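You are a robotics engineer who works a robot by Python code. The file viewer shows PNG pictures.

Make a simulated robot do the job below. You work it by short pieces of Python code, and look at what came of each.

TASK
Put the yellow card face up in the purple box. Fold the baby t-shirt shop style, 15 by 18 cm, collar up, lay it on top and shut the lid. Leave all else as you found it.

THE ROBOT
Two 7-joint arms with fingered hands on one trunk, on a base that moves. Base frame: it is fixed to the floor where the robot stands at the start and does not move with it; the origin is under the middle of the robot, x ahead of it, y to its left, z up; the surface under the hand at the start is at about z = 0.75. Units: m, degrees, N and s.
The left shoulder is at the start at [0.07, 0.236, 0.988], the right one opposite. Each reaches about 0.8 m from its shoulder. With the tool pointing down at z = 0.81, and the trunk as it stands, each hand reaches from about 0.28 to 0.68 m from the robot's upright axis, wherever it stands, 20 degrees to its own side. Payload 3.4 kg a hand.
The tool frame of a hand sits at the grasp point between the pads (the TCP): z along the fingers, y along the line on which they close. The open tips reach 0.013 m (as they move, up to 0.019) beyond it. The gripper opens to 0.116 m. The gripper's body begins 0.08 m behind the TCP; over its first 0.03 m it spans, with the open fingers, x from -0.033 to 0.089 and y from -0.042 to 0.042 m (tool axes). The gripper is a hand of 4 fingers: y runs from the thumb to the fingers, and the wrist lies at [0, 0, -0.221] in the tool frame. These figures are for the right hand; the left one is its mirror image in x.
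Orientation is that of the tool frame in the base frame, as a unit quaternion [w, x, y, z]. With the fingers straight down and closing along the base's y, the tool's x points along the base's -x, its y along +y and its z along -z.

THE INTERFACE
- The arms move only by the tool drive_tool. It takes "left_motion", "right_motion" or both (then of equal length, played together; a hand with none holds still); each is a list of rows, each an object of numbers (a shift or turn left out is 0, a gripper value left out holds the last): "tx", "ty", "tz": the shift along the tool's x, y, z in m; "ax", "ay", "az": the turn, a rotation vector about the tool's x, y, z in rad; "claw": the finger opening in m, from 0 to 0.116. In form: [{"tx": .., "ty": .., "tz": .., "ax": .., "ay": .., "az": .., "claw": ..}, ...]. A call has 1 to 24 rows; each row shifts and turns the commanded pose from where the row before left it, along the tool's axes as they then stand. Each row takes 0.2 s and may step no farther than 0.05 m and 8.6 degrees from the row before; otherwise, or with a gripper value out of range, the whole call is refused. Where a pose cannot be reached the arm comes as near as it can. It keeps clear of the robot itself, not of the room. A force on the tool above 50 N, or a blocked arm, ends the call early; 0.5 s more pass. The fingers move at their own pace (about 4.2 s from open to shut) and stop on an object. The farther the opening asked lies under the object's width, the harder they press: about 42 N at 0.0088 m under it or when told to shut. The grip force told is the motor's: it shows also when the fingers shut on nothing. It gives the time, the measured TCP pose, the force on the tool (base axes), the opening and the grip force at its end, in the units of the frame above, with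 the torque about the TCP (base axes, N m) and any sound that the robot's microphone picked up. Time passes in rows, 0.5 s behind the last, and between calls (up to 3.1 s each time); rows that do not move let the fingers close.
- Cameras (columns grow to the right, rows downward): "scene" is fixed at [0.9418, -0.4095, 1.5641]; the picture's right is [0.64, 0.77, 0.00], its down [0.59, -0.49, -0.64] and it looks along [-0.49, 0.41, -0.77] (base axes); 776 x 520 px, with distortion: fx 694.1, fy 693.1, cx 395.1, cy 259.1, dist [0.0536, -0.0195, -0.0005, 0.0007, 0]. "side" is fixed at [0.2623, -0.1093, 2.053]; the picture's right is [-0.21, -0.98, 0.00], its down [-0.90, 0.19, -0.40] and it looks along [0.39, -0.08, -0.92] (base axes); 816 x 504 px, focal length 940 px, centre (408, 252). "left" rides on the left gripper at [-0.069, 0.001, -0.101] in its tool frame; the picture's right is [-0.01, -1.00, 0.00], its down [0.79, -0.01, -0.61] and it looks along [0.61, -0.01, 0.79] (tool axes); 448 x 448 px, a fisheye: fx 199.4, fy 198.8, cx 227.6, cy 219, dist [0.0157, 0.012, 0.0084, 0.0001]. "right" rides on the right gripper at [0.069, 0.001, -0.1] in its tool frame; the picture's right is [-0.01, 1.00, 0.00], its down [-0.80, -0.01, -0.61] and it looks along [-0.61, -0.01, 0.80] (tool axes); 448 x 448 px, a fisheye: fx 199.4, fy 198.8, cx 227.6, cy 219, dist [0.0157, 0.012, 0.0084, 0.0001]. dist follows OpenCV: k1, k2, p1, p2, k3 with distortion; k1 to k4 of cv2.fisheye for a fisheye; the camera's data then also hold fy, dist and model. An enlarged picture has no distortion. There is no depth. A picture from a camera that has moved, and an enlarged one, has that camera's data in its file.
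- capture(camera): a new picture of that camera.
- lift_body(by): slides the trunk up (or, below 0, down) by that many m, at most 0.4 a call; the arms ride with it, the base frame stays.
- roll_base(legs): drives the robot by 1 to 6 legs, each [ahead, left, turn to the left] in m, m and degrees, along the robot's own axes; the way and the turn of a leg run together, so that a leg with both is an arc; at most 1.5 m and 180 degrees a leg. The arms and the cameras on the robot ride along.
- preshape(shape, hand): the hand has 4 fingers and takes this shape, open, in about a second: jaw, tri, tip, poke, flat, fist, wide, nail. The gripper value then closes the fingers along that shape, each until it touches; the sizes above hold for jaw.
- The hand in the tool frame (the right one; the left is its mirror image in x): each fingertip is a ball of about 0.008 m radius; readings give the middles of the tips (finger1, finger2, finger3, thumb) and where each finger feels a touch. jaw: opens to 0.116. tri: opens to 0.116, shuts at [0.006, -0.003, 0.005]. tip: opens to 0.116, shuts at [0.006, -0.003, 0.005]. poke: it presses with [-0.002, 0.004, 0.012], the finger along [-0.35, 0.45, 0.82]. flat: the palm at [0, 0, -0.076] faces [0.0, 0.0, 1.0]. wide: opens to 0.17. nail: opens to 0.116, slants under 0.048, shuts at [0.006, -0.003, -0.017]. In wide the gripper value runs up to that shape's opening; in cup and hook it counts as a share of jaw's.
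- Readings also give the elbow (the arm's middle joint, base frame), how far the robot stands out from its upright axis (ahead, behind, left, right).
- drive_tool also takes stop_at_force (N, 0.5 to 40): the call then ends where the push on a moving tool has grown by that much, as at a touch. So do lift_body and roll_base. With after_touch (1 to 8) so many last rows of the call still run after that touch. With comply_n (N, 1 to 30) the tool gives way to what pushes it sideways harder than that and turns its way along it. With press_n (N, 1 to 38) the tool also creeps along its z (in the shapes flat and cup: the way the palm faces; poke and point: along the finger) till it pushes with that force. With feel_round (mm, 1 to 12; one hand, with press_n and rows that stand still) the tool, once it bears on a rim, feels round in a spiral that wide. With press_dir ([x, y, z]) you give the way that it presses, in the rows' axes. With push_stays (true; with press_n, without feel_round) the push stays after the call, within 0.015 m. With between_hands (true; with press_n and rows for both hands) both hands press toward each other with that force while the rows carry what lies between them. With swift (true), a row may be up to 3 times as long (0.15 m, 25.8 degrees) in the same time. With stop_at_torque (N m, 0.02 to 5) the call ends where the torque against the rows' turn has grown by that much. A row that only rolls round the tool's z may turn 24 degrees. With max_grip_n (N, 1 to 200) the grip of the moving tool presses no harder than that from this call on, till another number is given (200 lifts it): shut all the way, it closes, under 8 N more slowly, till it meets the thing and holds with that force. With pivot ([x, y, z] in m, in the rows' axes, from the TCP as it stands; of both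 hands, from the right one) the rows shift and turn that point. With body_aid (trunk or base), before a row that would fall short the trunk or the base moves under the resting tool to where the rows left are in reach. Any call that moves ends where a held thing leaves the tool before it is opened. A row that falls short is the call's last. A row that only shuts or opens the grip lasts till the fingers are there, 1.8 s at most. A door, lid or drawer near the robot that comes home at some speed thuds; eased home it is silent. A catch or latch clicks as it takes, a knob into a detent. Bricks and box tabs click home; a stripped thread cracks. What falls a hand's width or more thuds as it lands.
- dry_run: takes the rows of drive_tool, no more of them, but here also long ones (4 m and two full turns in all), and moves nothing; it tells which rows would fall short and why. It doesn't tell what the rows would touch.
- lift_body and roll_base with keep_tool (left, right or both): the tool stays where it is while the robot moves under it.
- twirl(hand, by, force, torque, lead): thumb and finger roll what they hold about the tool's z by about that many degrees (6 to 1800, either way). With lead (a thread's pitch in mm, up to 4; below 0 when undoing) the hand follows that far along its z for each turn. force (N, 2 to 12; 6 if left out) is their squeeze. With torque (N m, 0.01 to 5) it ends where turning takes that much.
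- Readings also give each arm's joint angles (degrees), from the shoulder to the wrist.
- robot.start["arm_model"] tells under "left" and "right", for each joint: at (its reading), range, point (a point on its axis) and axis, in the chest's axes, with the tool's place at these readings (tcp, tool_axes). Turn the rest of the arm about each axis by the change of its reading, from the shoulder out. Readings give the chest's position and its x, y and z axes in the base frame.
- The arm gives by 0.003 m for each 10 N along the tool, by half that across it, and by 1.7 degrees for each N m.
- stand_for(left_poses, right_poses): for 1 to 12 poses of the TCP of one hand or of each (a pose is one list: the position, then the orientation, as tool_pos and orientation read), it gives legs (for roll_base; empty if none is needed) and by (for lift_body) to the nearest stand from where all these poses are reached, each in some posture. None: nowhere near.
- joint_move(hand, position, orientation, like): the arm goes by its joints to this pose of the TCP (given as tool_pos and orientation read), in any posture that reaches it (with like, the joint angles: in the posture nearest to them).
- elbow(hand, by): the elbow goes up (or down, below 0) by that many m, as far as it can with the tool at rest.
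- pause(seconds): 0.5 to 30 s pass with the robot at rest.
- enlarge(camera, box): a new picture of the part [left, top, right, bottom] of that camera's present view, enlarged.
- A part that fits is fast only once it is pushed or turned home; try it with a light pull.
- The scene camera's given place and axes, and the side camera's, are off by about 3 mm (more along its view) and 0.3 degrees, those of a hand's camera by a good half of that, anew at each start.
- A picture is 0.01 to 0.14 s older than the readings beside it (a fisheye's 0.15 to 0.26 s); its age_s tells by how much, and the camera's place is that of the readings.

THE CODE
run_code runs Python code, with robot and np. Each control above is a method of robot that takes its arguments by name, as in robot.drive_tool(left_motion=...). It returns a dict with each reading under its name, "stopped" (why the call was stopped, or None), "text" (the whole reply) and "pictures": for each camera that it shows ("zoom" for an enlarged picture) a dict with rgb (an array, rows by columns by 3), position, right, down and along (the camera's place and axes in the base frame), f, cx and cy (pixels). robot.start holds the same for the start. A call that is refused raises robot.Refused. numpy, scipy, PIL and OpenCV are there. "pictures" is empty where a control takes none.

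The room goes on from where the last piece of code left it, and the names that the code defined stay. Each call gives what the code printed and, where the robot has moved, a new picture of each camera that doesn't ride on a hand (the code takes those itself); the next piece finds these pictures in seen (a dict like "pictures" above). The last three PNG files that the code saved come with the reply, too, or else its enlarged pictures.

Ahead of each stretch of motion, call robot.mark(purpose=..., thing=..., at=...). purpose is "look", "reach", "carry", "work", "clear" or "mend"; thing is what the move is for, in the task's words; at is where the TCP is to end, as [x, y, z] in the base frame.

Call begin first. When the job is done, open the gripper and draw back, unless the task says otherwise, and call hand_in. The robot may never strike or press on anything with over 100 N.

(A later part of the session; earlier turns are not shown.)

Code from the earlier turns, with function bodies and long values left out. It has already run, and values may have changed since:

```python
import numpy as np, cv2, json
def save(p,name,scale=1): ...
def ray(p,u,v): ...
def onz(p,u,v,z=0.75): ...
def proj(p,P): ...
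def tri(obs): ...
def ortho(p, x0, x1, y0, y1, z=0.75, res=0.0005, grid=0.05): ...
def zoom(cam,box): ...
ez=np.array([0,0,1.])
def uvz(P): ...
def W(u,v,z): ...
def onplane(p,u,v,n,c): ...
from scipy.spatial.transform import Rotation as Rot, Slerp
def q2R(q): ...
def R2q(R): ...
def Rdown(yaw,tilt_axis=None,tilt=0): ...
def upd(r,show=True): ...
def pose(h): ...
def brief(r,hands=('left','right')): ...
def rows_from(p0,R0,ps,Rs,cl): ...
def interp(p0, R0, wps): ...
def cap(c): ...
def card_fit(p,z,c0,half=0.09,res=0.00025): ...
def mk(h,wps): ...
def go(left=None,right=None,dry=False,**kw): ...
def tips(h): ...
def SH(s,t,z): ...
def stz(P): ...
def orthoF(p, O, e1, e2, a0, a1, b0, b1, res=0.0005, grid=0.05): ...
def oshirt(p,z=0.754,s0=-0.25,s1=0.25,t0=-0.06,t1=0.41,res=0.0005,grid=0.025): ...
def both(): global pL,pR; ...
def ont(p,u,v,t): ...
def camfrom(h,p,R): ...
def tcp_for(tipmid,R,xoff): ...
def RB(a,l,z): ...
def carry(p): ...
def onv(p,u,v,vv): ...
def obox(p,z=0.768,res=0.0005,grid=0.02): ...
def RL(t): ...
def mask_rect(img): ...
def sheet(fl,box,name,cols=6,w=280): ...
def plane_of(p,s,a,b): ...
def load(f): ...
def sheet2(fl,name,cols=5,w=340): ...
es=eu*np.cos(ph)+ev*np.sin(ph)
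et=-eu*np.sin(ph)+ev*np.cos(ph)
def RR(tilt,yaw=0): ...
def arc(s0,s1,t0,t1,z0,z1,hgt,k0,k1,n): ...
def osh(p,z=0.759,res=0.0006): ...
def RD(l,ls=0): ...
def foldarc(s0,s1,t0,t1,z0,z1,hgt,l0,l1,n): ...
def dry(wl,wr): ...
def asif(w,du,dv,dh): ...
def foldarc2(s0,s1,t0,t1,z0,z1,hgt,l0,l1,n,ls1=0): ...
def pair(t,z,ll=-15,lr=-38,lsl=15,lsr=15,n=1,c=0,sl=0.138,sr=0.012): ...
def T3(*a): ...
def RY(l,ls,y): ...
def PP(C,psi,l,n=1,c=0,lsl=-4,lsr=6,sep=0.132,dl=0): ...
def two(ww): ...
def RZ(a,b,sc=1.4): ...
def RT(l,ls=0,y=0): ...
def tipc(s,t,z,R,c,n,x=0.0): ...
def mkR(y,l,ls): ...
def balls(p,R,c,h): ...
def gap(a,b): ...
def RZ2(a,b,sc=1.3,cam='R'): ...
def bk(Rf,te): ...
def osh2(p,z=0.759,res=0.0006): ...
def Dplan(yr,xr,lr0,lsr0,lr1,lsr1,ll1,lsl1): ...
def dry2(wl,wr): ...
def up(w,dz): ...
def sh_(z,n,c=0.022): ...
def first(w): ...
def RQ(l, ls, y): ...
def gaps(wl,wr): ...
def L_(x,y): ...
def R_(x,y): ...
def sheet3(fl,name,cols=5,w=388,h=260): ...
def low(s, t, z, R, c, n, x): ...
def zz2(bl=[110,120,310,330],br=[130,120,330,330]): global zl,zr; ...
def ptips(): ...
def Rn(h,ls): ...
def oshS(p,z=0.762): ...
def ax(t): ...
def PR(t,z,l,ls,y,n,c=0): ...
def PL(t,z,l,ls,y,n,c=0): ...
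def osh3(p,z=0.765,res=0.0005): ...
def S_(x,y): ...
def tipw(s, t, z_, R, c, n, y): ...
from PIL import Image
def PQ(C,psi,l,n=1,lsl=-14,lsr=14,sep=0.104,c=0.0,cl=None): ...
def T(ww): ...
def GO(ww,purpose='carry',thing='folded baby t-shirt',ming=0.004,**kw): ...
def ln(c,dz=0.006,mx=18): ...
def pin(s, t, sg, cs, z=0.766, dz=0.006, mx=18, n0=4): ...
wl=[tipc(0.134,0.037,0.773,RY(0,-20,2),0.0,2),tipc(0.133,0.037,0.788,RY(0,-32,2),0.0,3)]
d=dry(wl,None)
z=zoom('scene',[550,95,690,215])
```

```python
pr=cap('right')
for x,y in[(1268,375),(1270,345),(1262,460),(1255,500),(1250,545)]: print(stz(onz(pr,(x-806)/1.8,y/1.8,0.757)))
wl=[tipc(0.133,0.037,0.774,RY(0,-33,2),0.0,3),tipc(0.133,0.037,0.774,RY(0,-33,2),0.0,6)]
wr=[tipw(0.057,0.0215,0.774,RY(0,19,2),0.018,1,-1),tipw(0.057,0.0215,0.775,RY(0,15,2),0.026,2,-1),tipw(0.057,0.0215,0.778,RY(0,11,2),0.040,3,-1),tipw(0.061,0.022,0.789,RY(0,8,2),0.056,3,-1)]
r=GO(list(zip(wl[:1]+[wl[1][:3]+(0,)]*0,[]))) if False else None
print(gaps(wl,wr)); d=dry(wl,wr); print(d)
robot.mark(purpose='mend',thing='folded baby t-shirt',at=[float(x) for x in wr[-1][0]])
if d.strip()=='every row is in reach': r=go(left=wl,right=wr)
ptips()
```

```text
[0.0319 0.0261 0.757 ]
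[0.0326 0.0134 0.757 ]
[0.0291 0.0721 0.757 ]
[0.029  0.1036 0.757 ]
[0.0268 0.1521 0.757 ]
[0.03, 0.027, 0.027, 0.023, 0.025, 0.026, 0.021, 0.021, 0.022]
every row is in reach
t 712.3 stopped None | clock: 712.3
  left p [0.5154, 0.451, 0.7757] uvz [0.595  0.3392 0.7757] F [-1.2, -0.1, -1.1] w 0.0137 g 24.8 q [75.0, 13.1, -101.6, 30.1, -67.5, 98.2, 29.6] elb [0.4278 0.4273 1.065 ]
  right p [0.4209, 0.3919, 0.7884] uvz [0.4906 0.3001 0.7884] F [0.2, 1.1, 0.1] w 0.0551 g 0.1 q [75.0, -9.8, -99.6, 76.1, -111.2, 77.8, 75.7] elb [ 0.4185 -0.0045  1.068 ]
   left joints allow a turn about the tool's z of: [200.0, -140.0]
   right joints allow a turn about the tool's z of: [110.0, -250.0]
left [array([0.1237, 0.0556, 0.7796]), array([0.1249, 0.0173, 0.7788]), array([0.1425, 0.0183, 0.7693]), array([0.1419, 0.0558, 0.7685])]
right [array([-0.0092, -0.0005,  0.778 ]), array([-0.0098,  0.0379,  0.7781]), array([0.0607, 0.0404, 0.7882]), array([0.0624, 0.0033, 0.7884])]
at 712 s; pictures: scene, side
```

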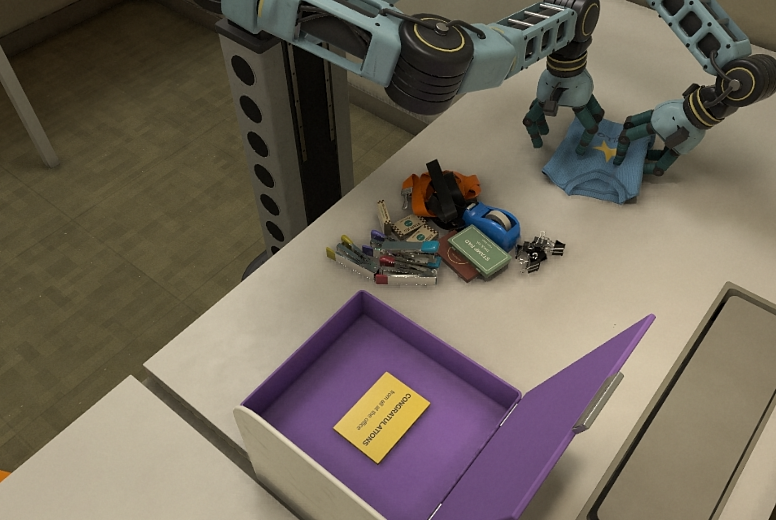

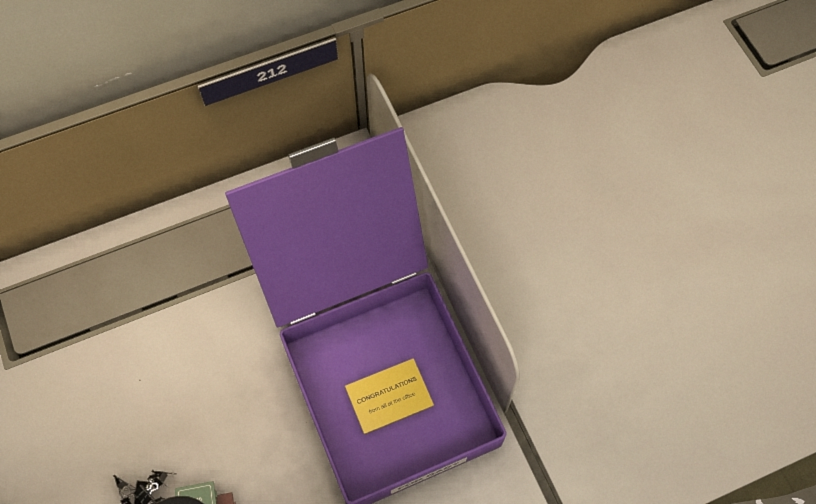

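```python
both()
z=zoom('scene',[520,80,700,220]); Image.fromarray(z['rgb']).save('z1.png')
pr=cap('right'); save(osh3(pr,0.757),'o.png',1.5)
```

```text
at 712 s; pictures: lr.png, z1.png, o.png
```

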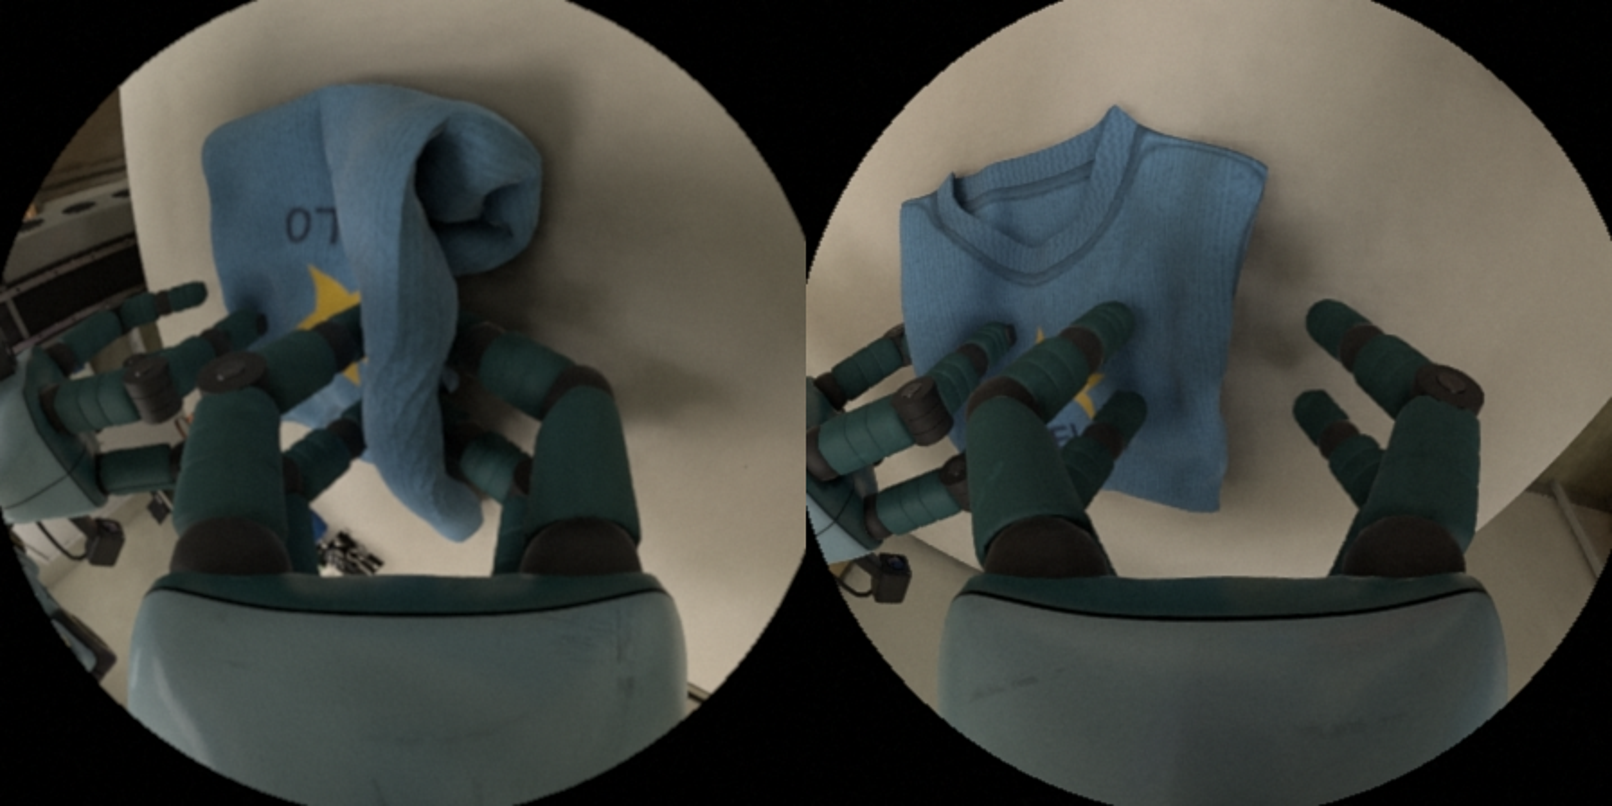

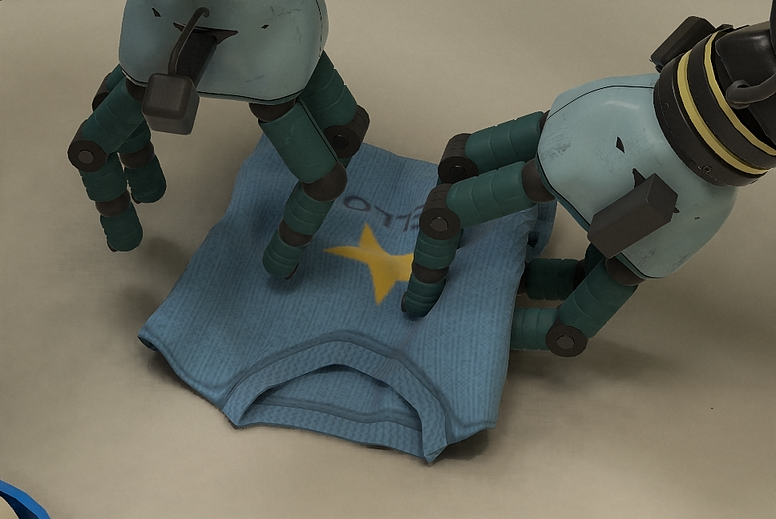

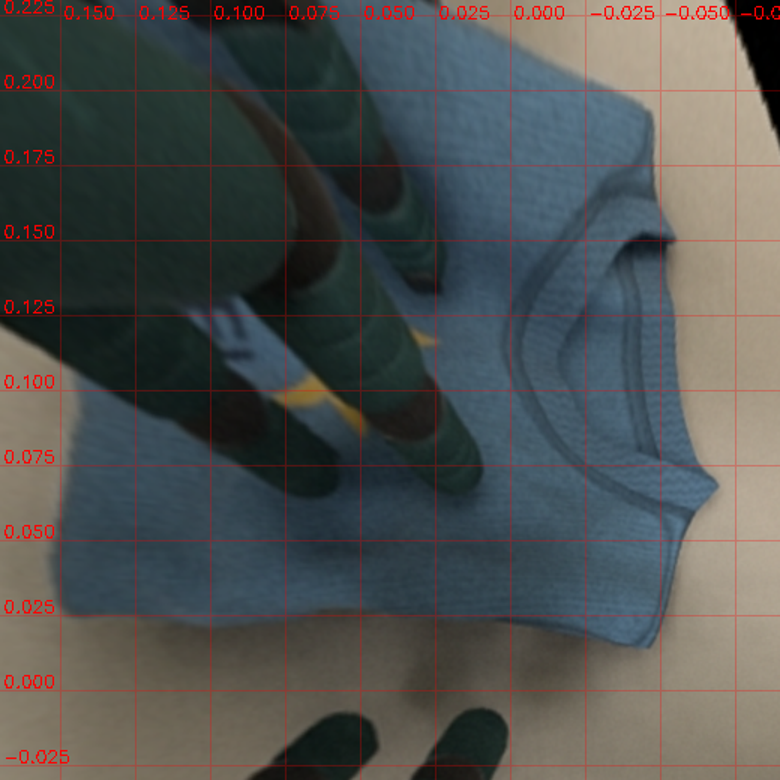

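```python
pl_,Rl_=pose('left')
for sr,tr in((0.078,0.025),(0.078,0.03),(0.078,0.035),(0.076,0.033)):
    print(sr,tr,[gap((pl_,Rl_,0.004),w[:3]) for w in pin(sr,tr,1,[0.054,0.04,0.026,0.01,0.0],z=0.7655,dz=0.0066)])
wr3=[tipw(0.069,0.026,0.795,RY(0,7,2),0.054,1,-1),tipw(0.077,0.030,0.792,RY(0,6,2),0.054,1,-1),tipw(0.078,0.030,0.769,RY(0,5.5,2),0.054,3,-1)]
print([gap((pl_,Rl_,0.004),w[:3]) for w in wr3])
print(dry(None,wr3+pin(0.078,0.03,1,[0.054,0.04,0.026,0.01,0.0],z=0.7655,dz=0.0066,n0=1)))
```

```text
0.078 0.025 [0.005, 0.004, 0.004, 0.006, 0.008]
0.078 0.03 [0.003, 0.002, 0.002, 0.004, 0.006]
0.078 0.035 [0.003, 0.002, 0.001, 0.004, 0.006]
0.076 0.033 [0.005, 0.004, 0.003, 0.006, 0.008]
[0.012, 0.002, 0.004]
every row is in reach
at 712 s; pictures: scene, side
```

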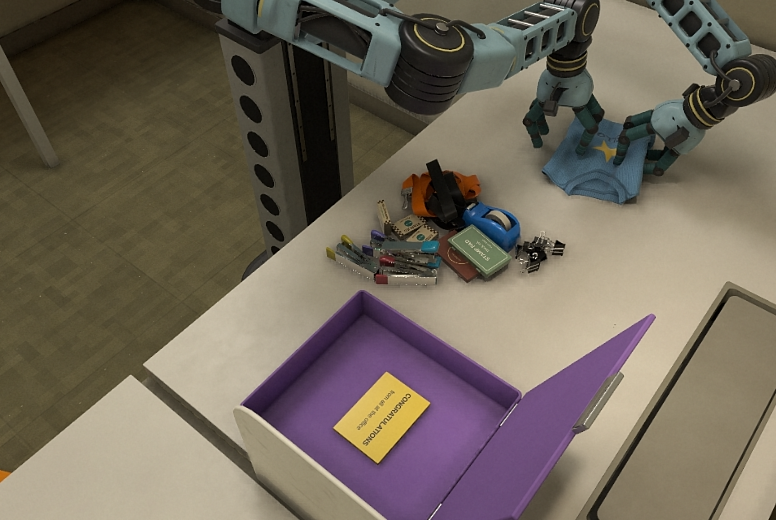

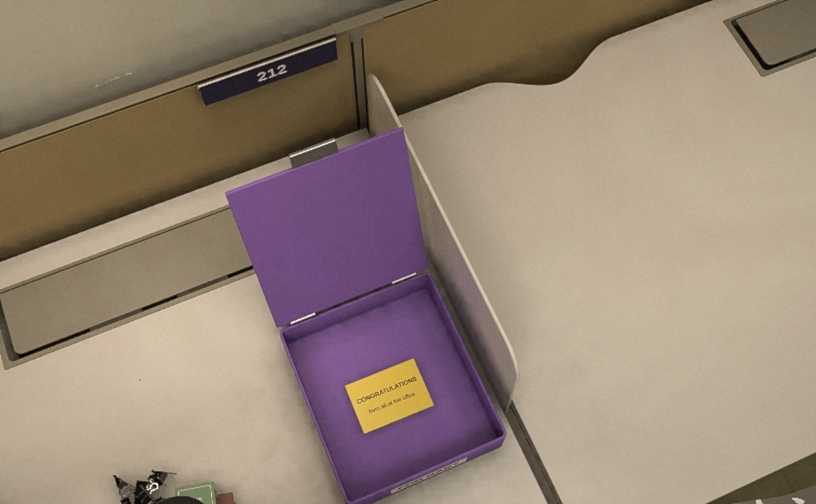

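```python
wr3=[tipw(0.068,0.026,0.794,RY(0,9,2),0.054,1,-1),tipw(0.075,0.029,0.790,RY(0,8,2),0.054,1,-1),tipw(0.0765,0.029,0.769,RY(0,5.5,2),0.054,3,-1)]
print([gap((pl_,Rl_,0.004),w[:3]) for w in wr3])
d=dry(None,wr3); print(d)
robot.mark(purpose='mend',thing='folded baby t-shirt',at=[float(x) for x in wr3[-1][0]])
if d.strip()=='every row is in reach':
    r=go(right=wr3); T0=np.array(r['right_wrist_torque']); F0=np.array(r['right_wrist_force'])
    if r['stopped'] is None and np.linalg.norm(F0)<5:
        w=wr3[-1]; r=go(right=[(w[0]-ez*0.002,w[1],0.054,1),(w[0]-ez*0.002,w[1],0.054,3)],press_n=6)
        print((np.array(r['right_wrist_torque'])-T0)@et,(np.array(r['right_wrist_force'])-F0))
ptips()
```

```text
[0.014, 0.005, 0.006]
every row is in reach
t 714.0 stopped None | clock: 714.0
  right p [0.4325, 0.4053, 0.7708] uvz [0.5046 0.3109 0.7708] F [0.0, 1.1, 1.1] w 0.0536 g 0.0 q [72.5, -14.4, -99.4, 64.5, -108.9, 76.4, 68.6] elb [0.4093 0.0157 1.06  ]
   right joints allow a turn about the tool's z of: [110.0, -240.0]
t 715.1 stopped None | clock: 715.1
  right p [0.4326, 0.4053, 0.7676] uvz [0.5047 0.3109 0.7676] F [-0.6, -0.1, 3.6] w 0.0547 g 0.1 q [72.2, -14.5, -99.7, 64.2, -109.2, 76.0, 68.5] elb [0.4086 0.0169 1.058 ]
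   right joints allow a turn about the tool's z of: [110.0, -240.0]
-0.19099264207661046 [-0.6 -1.2  2.5]
left [array([0.1234, 0.0558, 0.7797]), array([0.1255, 0.0178, 0.7782]), array([0.1423, 0.0185, 0.7694]), array([0.1417, 0.056 , 0.7687])]
right [array([0.0086, 0.0074, 0.7593]), array([0.0072, 0.0463, 0.7593]), array([0.077 , 0.048 , 0.7679]), array([0.0773, 0.0114, 0.7663])]
at 715 s; pictures: scene, side
```

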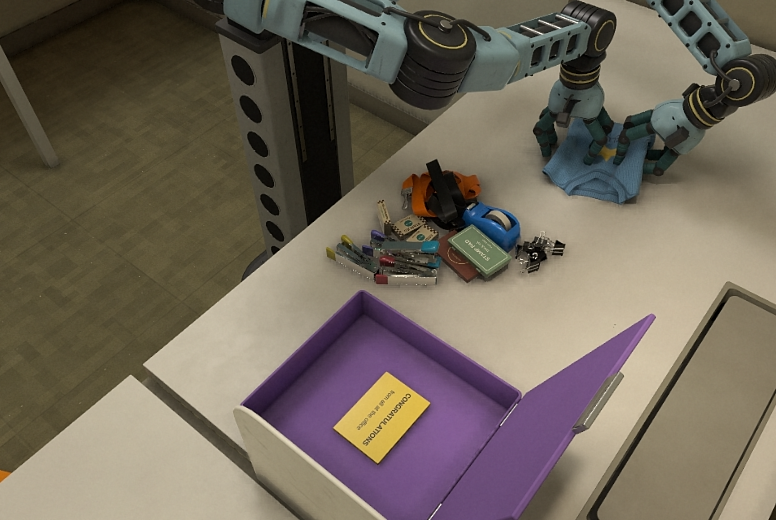

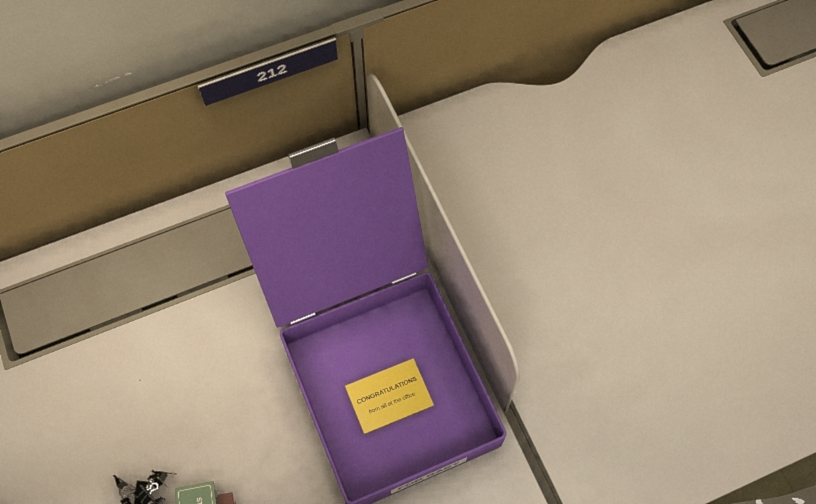

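```python
both()
z=zoom('scene',[520,80,700,220]); Image.fromarray(z['rgb']).save('z1.png')
```

```text
at 715 s; pictures: lr.png, z1.png
```

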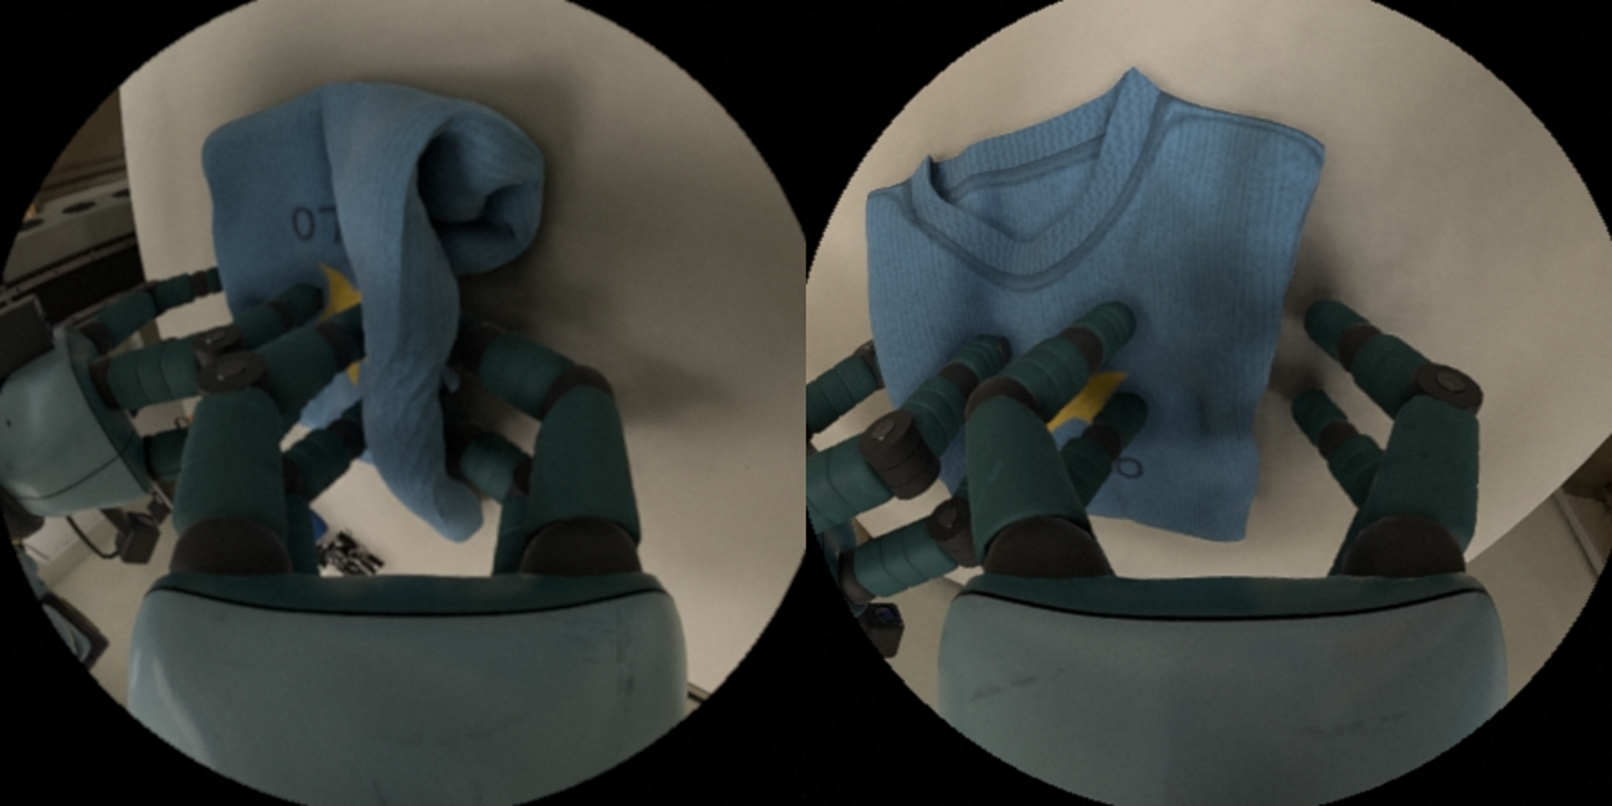

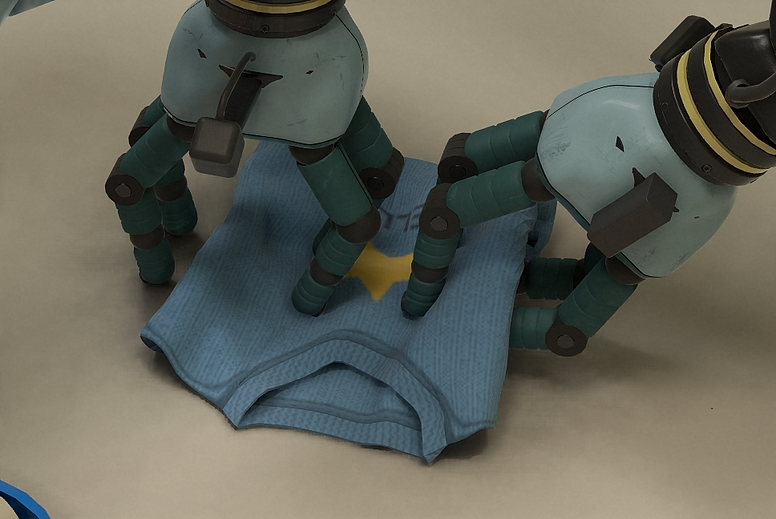

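```python
CMD={}
wr=pin(0.077,0.029,1,[0.054,0.054,0.050,0.046,0.042,0.038,0.034,0.030,0.026],z=0.7665,dz=0.008,n0=1)
print([gap((pl_,Rl_,0.004),w[:3]) for w in wr]); d=dry(None,wr); print(d)
robot.mark(purpose='mend',thing='folded baby t-shirt',at=[float(x) for x in wr[-1][0]])
if d.strip()=='every row is in reach':
    r=go(right=wr,press_n=7,max_grip_n=25); print((np.array(r['right_wrist_torque'])-T0)@et); ptips()
```

```text
[0.006, 0.006, 0.005, 0.005, 0.005, 0.005, 0.005, 0.005, 0.005]
every row is in reach
t 717.6 stopped None | clock: 717.6
  right p [0.4459, 0.4112, 0.7666] uvz [0.5189 0.314  0.7666] F [-0.1, -0.8, 5.9] w 0.0176 g 4.9 q [72.8, -14.2, -101.3, 65.3, -113.1, 73.1, 71.0] elb [0.4091 0.0147 1.06  ]
   right joints allow a turn about the tool's z of: [110.0, -240.0]
-0.12041970744970668
left [array([0.1231, 0.0556, 0.78  ]), array([0.125 , 0.0175, 0.7785]), array([0.142 , 0.0183, 0.7697]), array([0.1414, 0.0558, 0.769 ])]
right [array([0.0503, 0.0087, 0.7638]), array([0.0461, 0.0459, 0.762 ]), array([0.0665, 0.047 , 0.7667]), array([0.0691, 0.0089, 0.7669])]
at 718 s; pictures: scene, side
```

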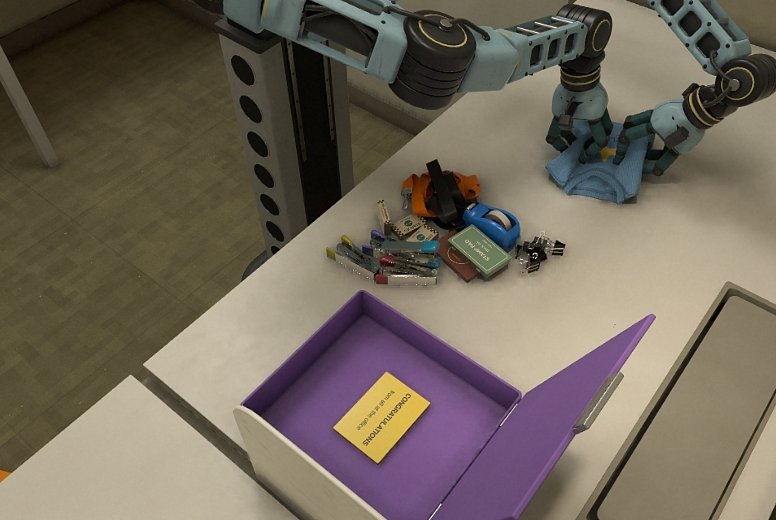

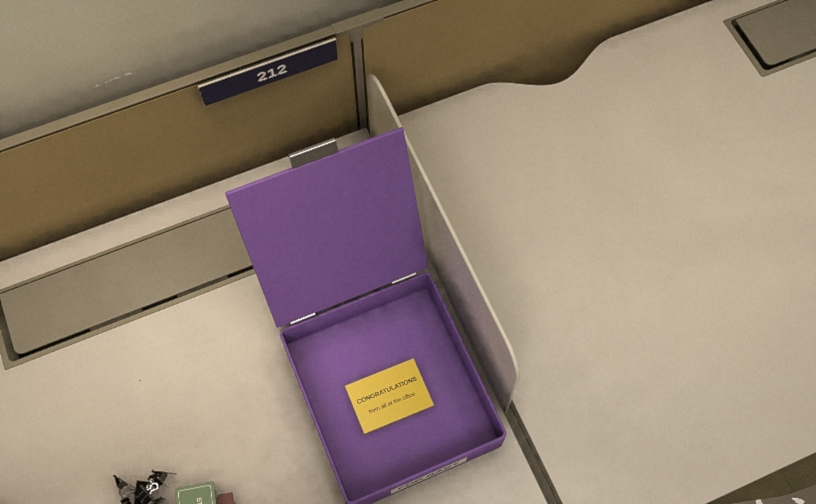

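```python
both()
z=zoom('scene',[530,100,650,200]); Image.fromarray(z['rgb']).save('z1.png')
```

```text
at 718 s; pictures: lr.png, z1.png
```

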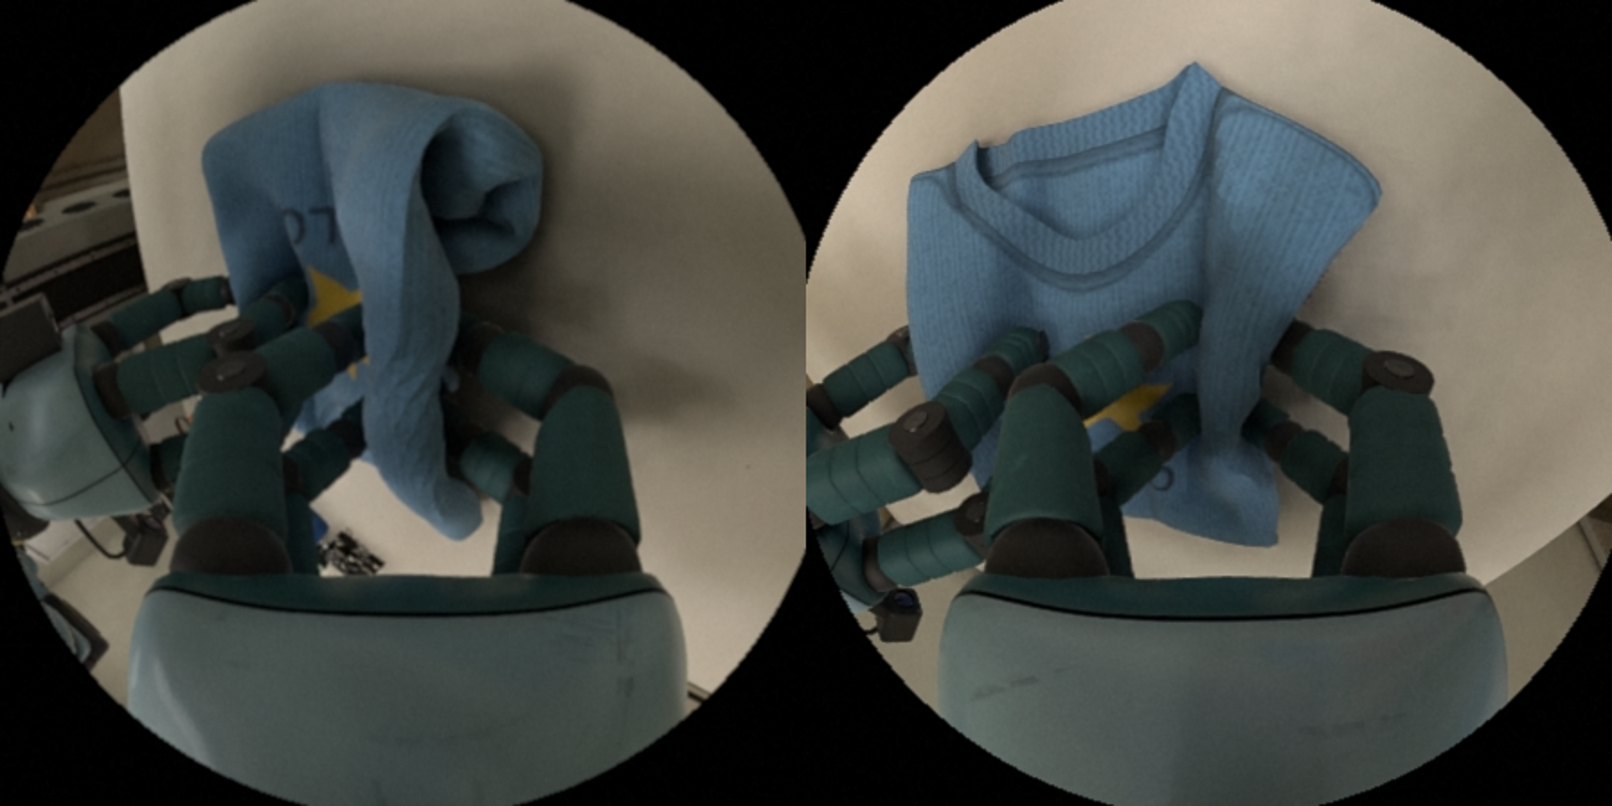

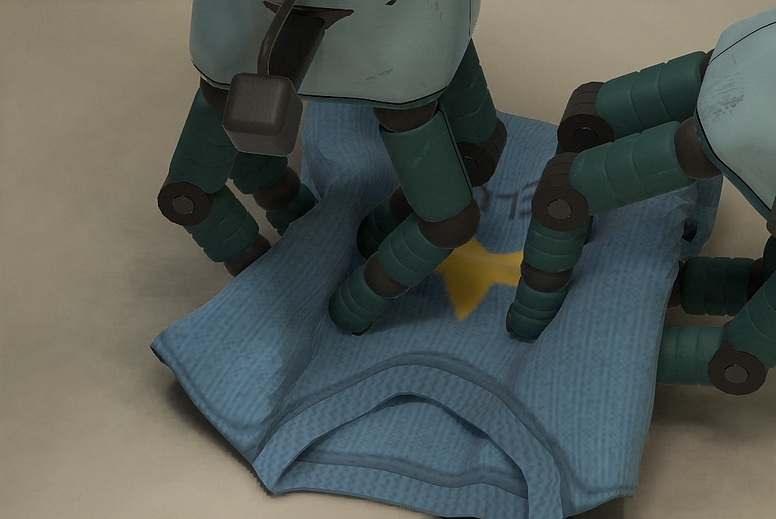

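```python
CMD={}
wr=[tipc(0.059,0.028,0.7635,RY(0,13,2),0.016,1),tipc(0.060,0.028,0.763,RY(0,15,2),0.008,1),tipc(0.061,0.028,0.763,RY(0,16,2),0.0,1),tipc(0.061,0.028,0.763,RY(0,16,2),0.0,3)]
r=go(right=wr,press_n=7,max_grip_n=25); ptips()
```

```text
t 719.4 stopped None | clock: 719.4
  right p [0.4486, 0.4128, 0.7664] uvz [0.5219 0.3151 0.7664] F [-1.3, -1.1, 5.9] w 0.0119 g 25.7 q [73.5, -12.9, -103.4, 69.8, -118.2, 71.1, 76.5] elb [0.4121 0.009  1.061 ]
   right joints allow a turn about the tool's z of: [110.0, -250.0]
left [array([0.1231, 0.0558, 0.78  ]), array([0.1249, 0.0176, 0.7785]), array([0.142 , 0.0185, 0.7697]), array([0.1413, 0.056 , 0.769 ])]
right [array([0.0524, 0.0092, 0.7626]), array([0.0507, 0.0467, 0.7613]), array([0.0687, 0.0478, 0.7664]), array([0.07  , 0.0103, 0.7672])]
at 719 s; pictures: scene, side
```

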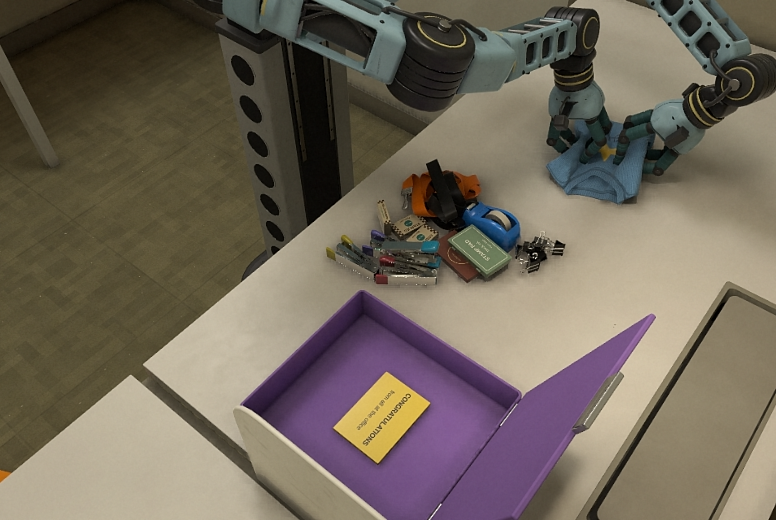

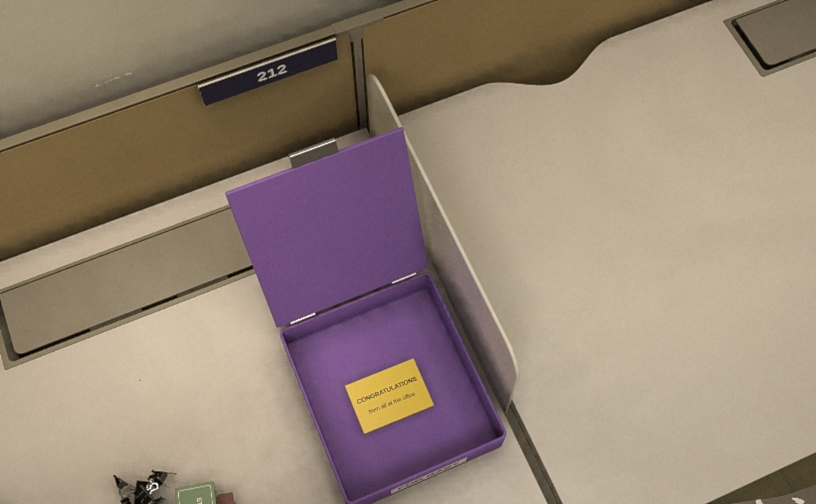

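```python
def PQ(C,psi,l,n=1,lsl=-26,lsr=16,sep=0.073,c=0.0,cl=None,stg=0.006):
    Q=Rot.from_euler('z',psi+2,degrees=True).as_matrix()@Rot.from_rotvec(es*np.radians(-l)).as_matrix()
    d=Q@es*sep/2+Q@et*stg/2; Rl=Q@RD(0,lsl); Rr=Q@RD(0,lsr)
    return (tcp_for(C+d,Rl,0),Rl,c if cl is None else cl,n),(tcp_for(C-d,Rr,0),Rr,c,n)
CMD={}
r=GO([PQ(SH(0.0968,0.0328,0.78),0,0,2,-31,16),PQ(SH(0.0968,0.03,0.812),6,6,3,-27,16)])
ptips()
```

```text
0.005 every row is in reach
t 721.8 stopped None | clock: 721.8
  left p [0.5137, 0.4535, 0.8156] uvz [0.5938 0.342  0.8156] F [-2.0, -0.1, -1.7] w 0.0137 g 25.0 q [80.4, 31.5, -98.5, 59.9, -66.5, 88.8, 44.0] elb [0.4092 0.5117 1.096 ]
  right p [0.4515, 0.4075, 0.8155] uvz [0.5237 0.3093 0.8155] F [-0.2, 0.2, -0.8] w 0.0119 g 25.2 q [79.9, -13.6, -101.1, 73.4, -114.6, 79.0, 71.3] elb [0.4189 0.0127 1.091 ]
   left joints allow a turn about the tool's z of: [210.0, -130.0]
   right joints allow a turn about the tool's z of: [120.0, -240.0]
left [array([0.1209, 0.0574, 0.8164]), array([0.1266, 0.0201, 0.8189]), array([0.1445, 0.0217, 0.8118]), array([0.1401, 0.0587, 0.8074])]
right [array([0.0549, 0.0023, 0.8138]), array([0.0496, 0.0391, 0.8083]), array([0.067 , 0.0418, 0.8132]), array([0.0723, 0.0056, 0.8183])]
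at 722 s; pictures: scene, side
```

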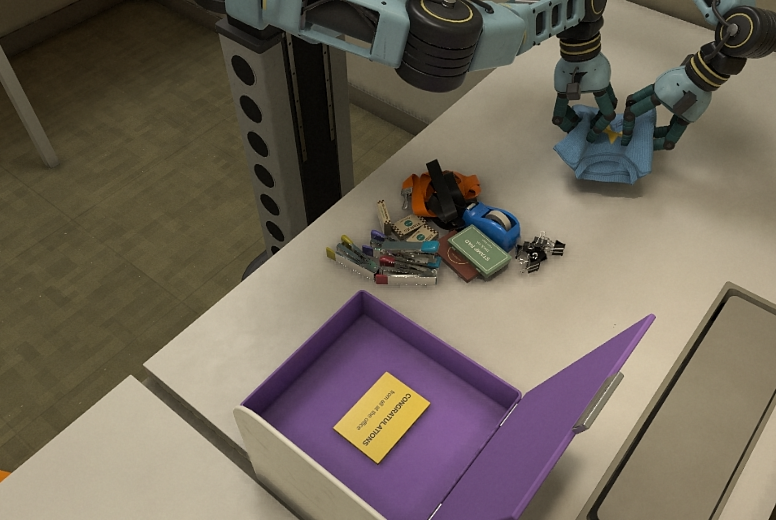

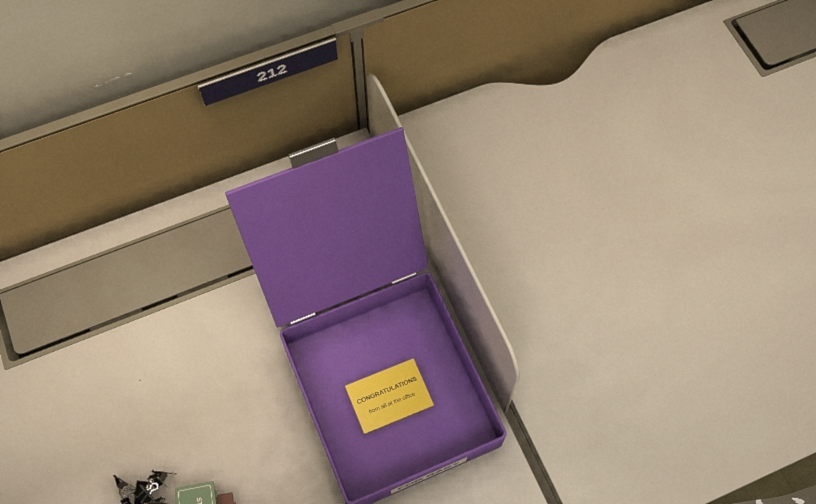

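```python
both()
z=zoom('scene',[520,70,700,210]); Image.fromarray(z['rgb']).save('z1.png')
```

```text
at 722 s; pictures: lr.png, z1.png
```

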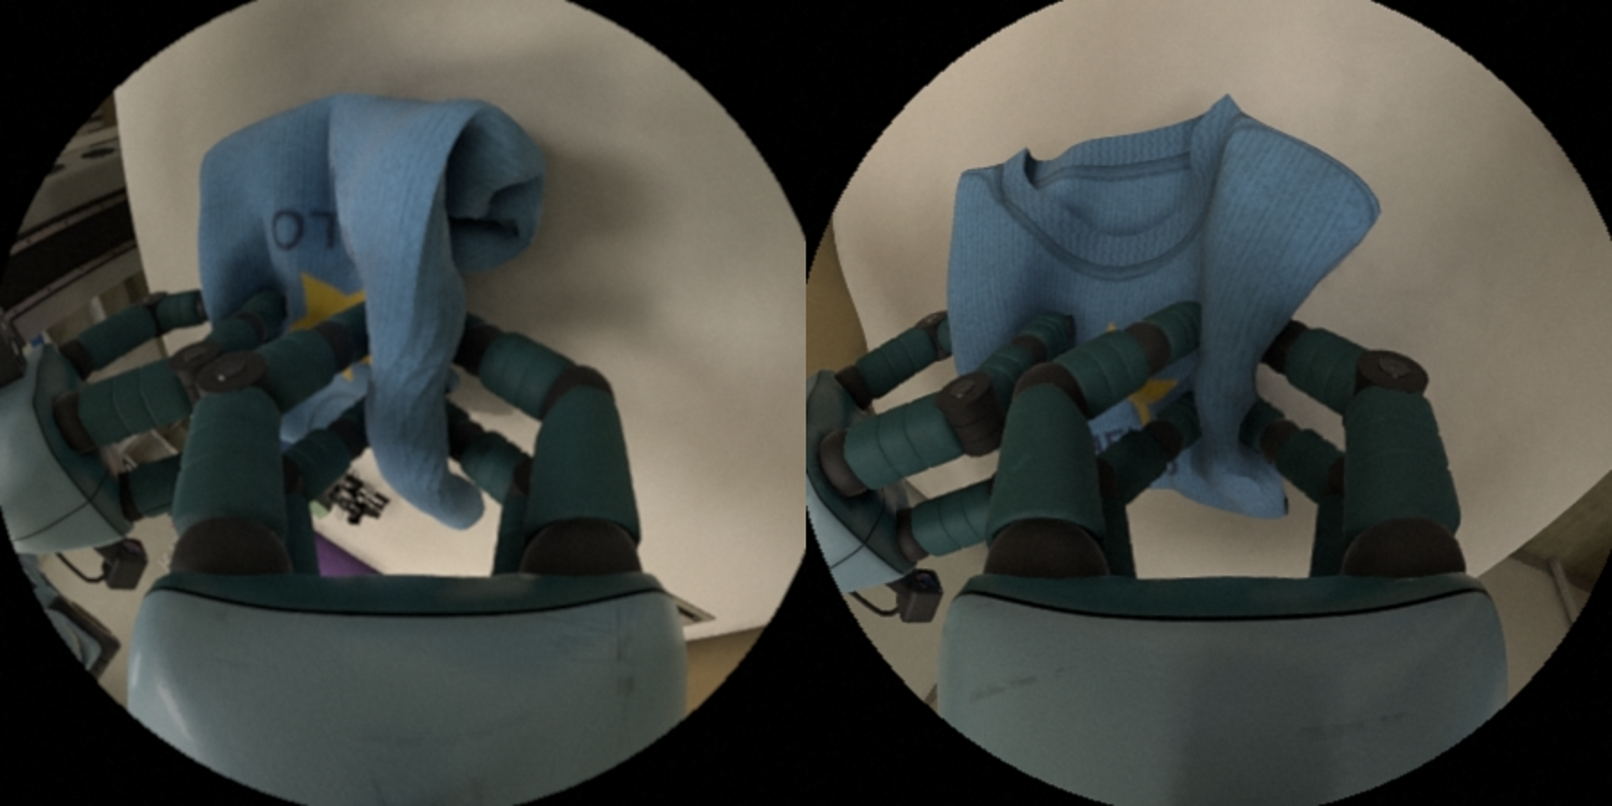

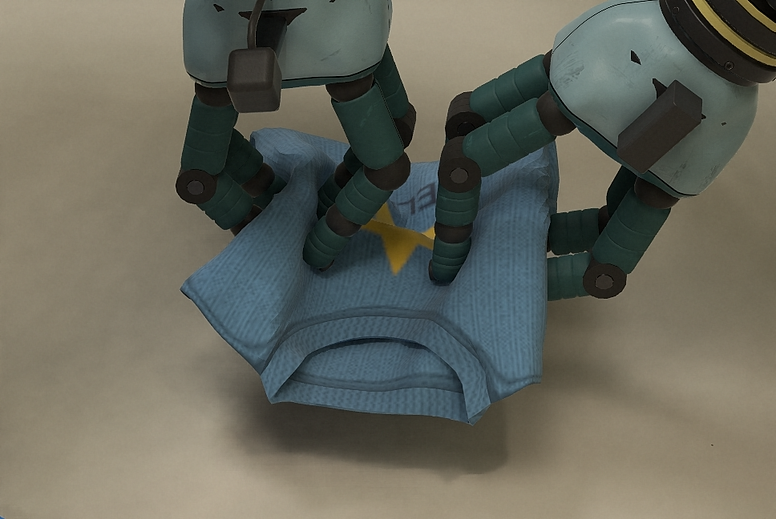

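```python
print(uvz(SH(0.0968,0.03,0.812)))
car=[PQ(W(0.558,0.31,0.87),20,10,3,-26,16),PQ(W(0.555,0.23,0.93),48,12,4,-26,16),PQ(W(0.55,0.12,0.945),77,12,5,-26,16)]
wl,wr=two(car); print(gaps(wl,wr),dry(wl,wr))
pl2=[PQ(W(0.565,0.12,0.86),77,8,3,-26,16),PQ(W(0.575,0.12,0.78),77,2,4,-26,16)]
wl,wr=two(car+pl2); print(dry(wl,wr))
for w,h in zip(pl2[-1],('left','right')):
    B_,r_=balls(w[0],w[1],0.03,h)
    print(h); print(np.array([list(uvz(b)-np.array([0,0.399,0]))+[r] for b,r in zip(B_,r_)]).round(3))
```

```text
[0.5584 0.3245 0.812 ]
[0.004, 0.004, 0.004, 0.002, 0.002, 0.002, 0.004, 0.003, 0.002, 0.002, 0.003, 0.004] every row is in reach
every row is in reach
left
[[ 0.567 -0.197  0.874  0.046]
 [ 0.566 -0.182  0.903  0.046]
 [ 0.565 -0.168  0.933  0.046]
 [ 0.563 -0.154  0.962  0.046]
 [ 0.562 -0.14   0.991  0.046]
 [ 0.492 -0.196  0.876  0.02 ]
 [ 0.517 -0.189  0.89   0.012]
 [ 0.612 -0.189  0.889  0.016]
 [ 0.611 -0.178  0.912  0.016]
 [ 0.552 -0.222  0.769  0.009]
 [ 0.552 -0.2    0.781  0.01 ]
 [ 0.551 -0.18   0.793  0.012]
 [ 0.55  -0.179  0.821  0.012]
 [ 0.552 -0.264  0.789  0.009]
 [ 0.552 -0.268  0.814  0.01 ]
 [ 0.551 -0.27   0.837  0.012]
 [ 0.55  -0.249  0.855  0.012]
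 [ 0.59  -0.222  0.77   0.009]
 [ 0.59  -0.2    0.782  0.01 ]
 [ 0.589 -0.18   0.795  0.012]
 [ 0.588 -0.179  0.822  0.012]
 [ 0.59  -0.263  0.791  0.009]
 [ 0.59  -0.267  0.815  0.01 ]
 [ 0.589 -0.27   0.838  0.012]
 [ 0.588 -0.249  0.856  0.012]]
right
[[ 0.576 -0.344  0.881  0.046]
 [ 0.575 -0.353  0.912  0.046]
 [ 0.574 -0.362  0.943  0.046]
 [ 0.573 -0.371  0.975  0.046]
 [ 0.572 -0.38   1.006  0.046]
 [ 0.65  -0.345  0.888  0.02 ]
 [ 0.625 -0.349  0.902  0.012]
 [ 0.53  -0.349  0.894  0.016]
 [ 0.53  -0.356  0.918  0.016]
 [ 0.559 -0.294  0.786  0.009]
 [ 0.558 -0.285  0.809  0.01 ]
 [ 0.557 -0.279  0.832  0.012]
 [ 0.557 -0.296  0.853  0.012]
 [ 0.56  -0.338  0.773  0.009]
 [ 0.56  -0.357  0.788  0.01 ]
 [ 0.56  -0.375  0.804  0.012]
 [ 0.559 -0.371  0.831  0.012]
 [ 0.597 -0.293  0.787  0.009]
 [ 0.596 -0.285  0.81   0.01 ]
 [ 0.595 -0.278  0.833  0.012]
 [ 0.595 -0.296  0.854  0.012]
 [ 0.598 -0.337  0.774  0.009]
 [ 0.598 -0.357  0.79   0.01 ]
 [ 0.598 -0.374  0.805  0.012]
 [ 0.597 -0.371  0.832  0.012]]
at 722 s; pictures: scene, side
```

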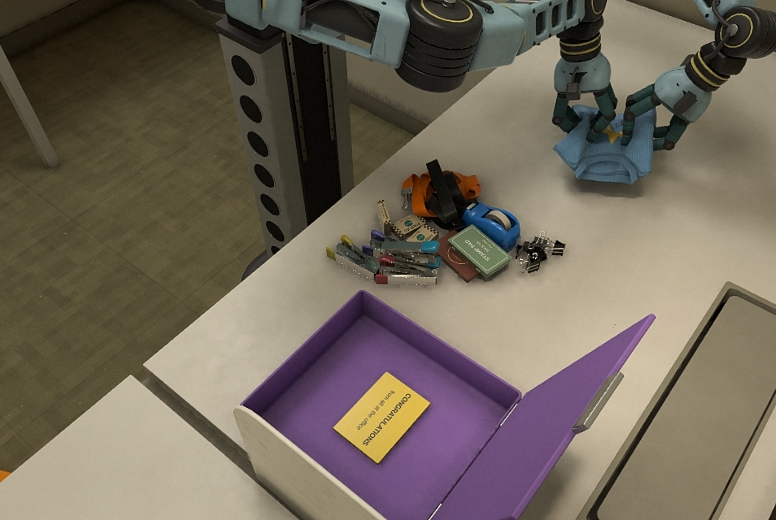

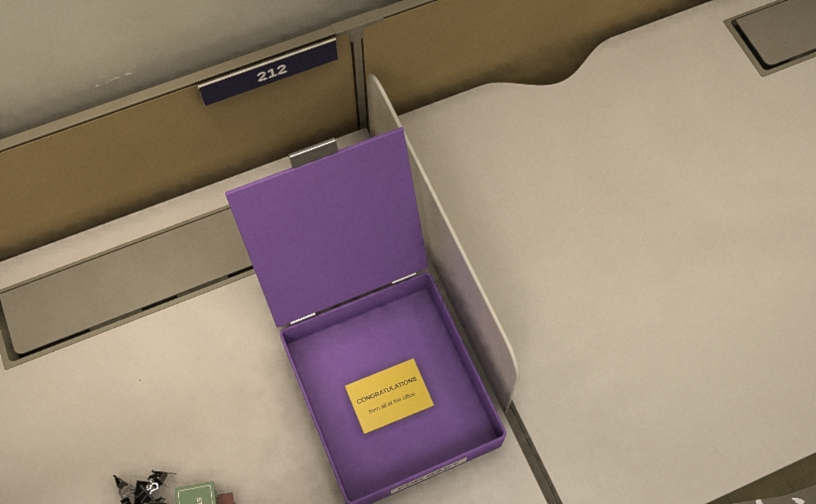

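```python
car=[PQ(W(0.558,0.31,0.87),20,10,4,-29,17),PQ(W(0.555,0.23,0.925),48,12,6,-29,17),PQ(W(0.55,0.12,0.935),77,12,7,-29,17)]
r=GO(car)
```

```text
0.005 every row is in reach
t 727.0 stopped None | clock: 727.0
  left p [0.5028, 0.2644, 0.9378] uvz [0.5454 0.1588 0.9378] F [-0.7, -0.7, -2.4] w 0.0133 g 25.0 q [98.0, 40.2, -101.1, 115.3, -91.2, 51.0, 163.9] elb [0.3921 0.5478 1.169 ]
  right p [0.5238, 0.1901, 0.9383] uvz [0.5512 0.0819 0.9383] F [0.7, 1.0, 0.9] w 0.0115 g 25.0 q [92.2, 46.6, -91.6, 116.6, -94.0, 69.1, -21.8] elb [ 0.3729 -0.2585  1.15  ]
   left joints allow a turn about the tool's z of: [330.0, -10.0]
   right joints allow a turn about the tool's z of: [190.0, -150.0]
at 727 s; pictures: scene, side
```

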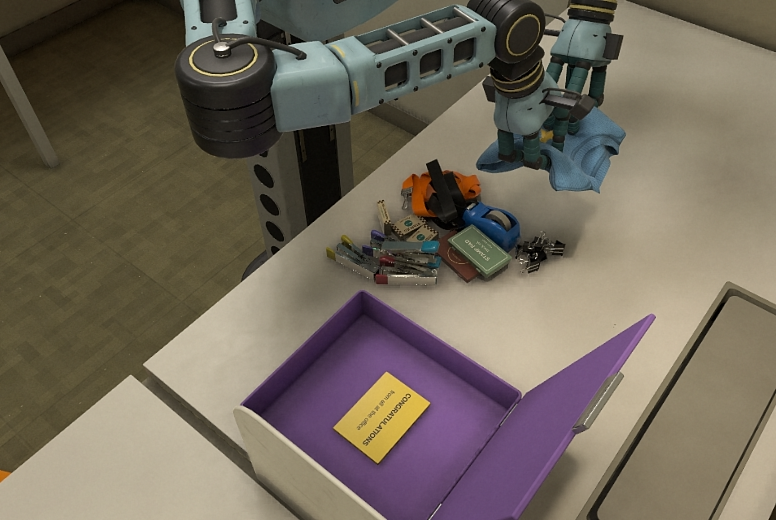

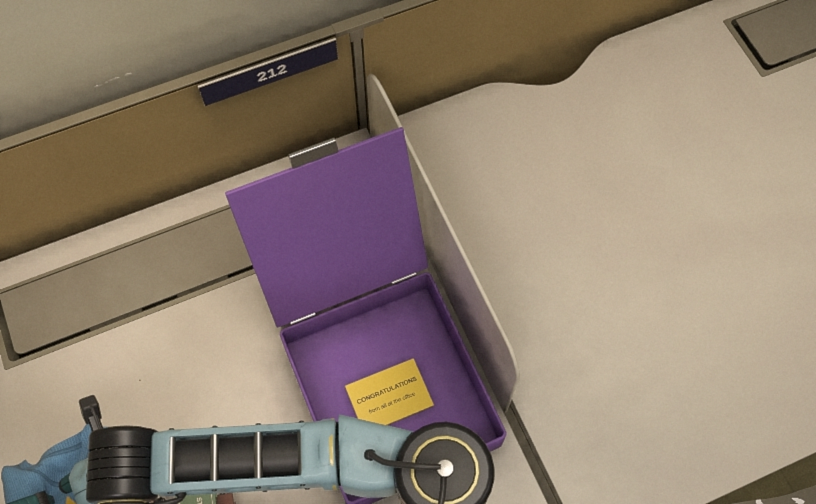

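```python
both()
from numpy.linalg import norm
z=zoom('scene',[400,60,640,260]); Image.fromarray(z['rgb']).save('z1.png')
```

```text
at 729 s; pictures: lr.png, z1.png
```

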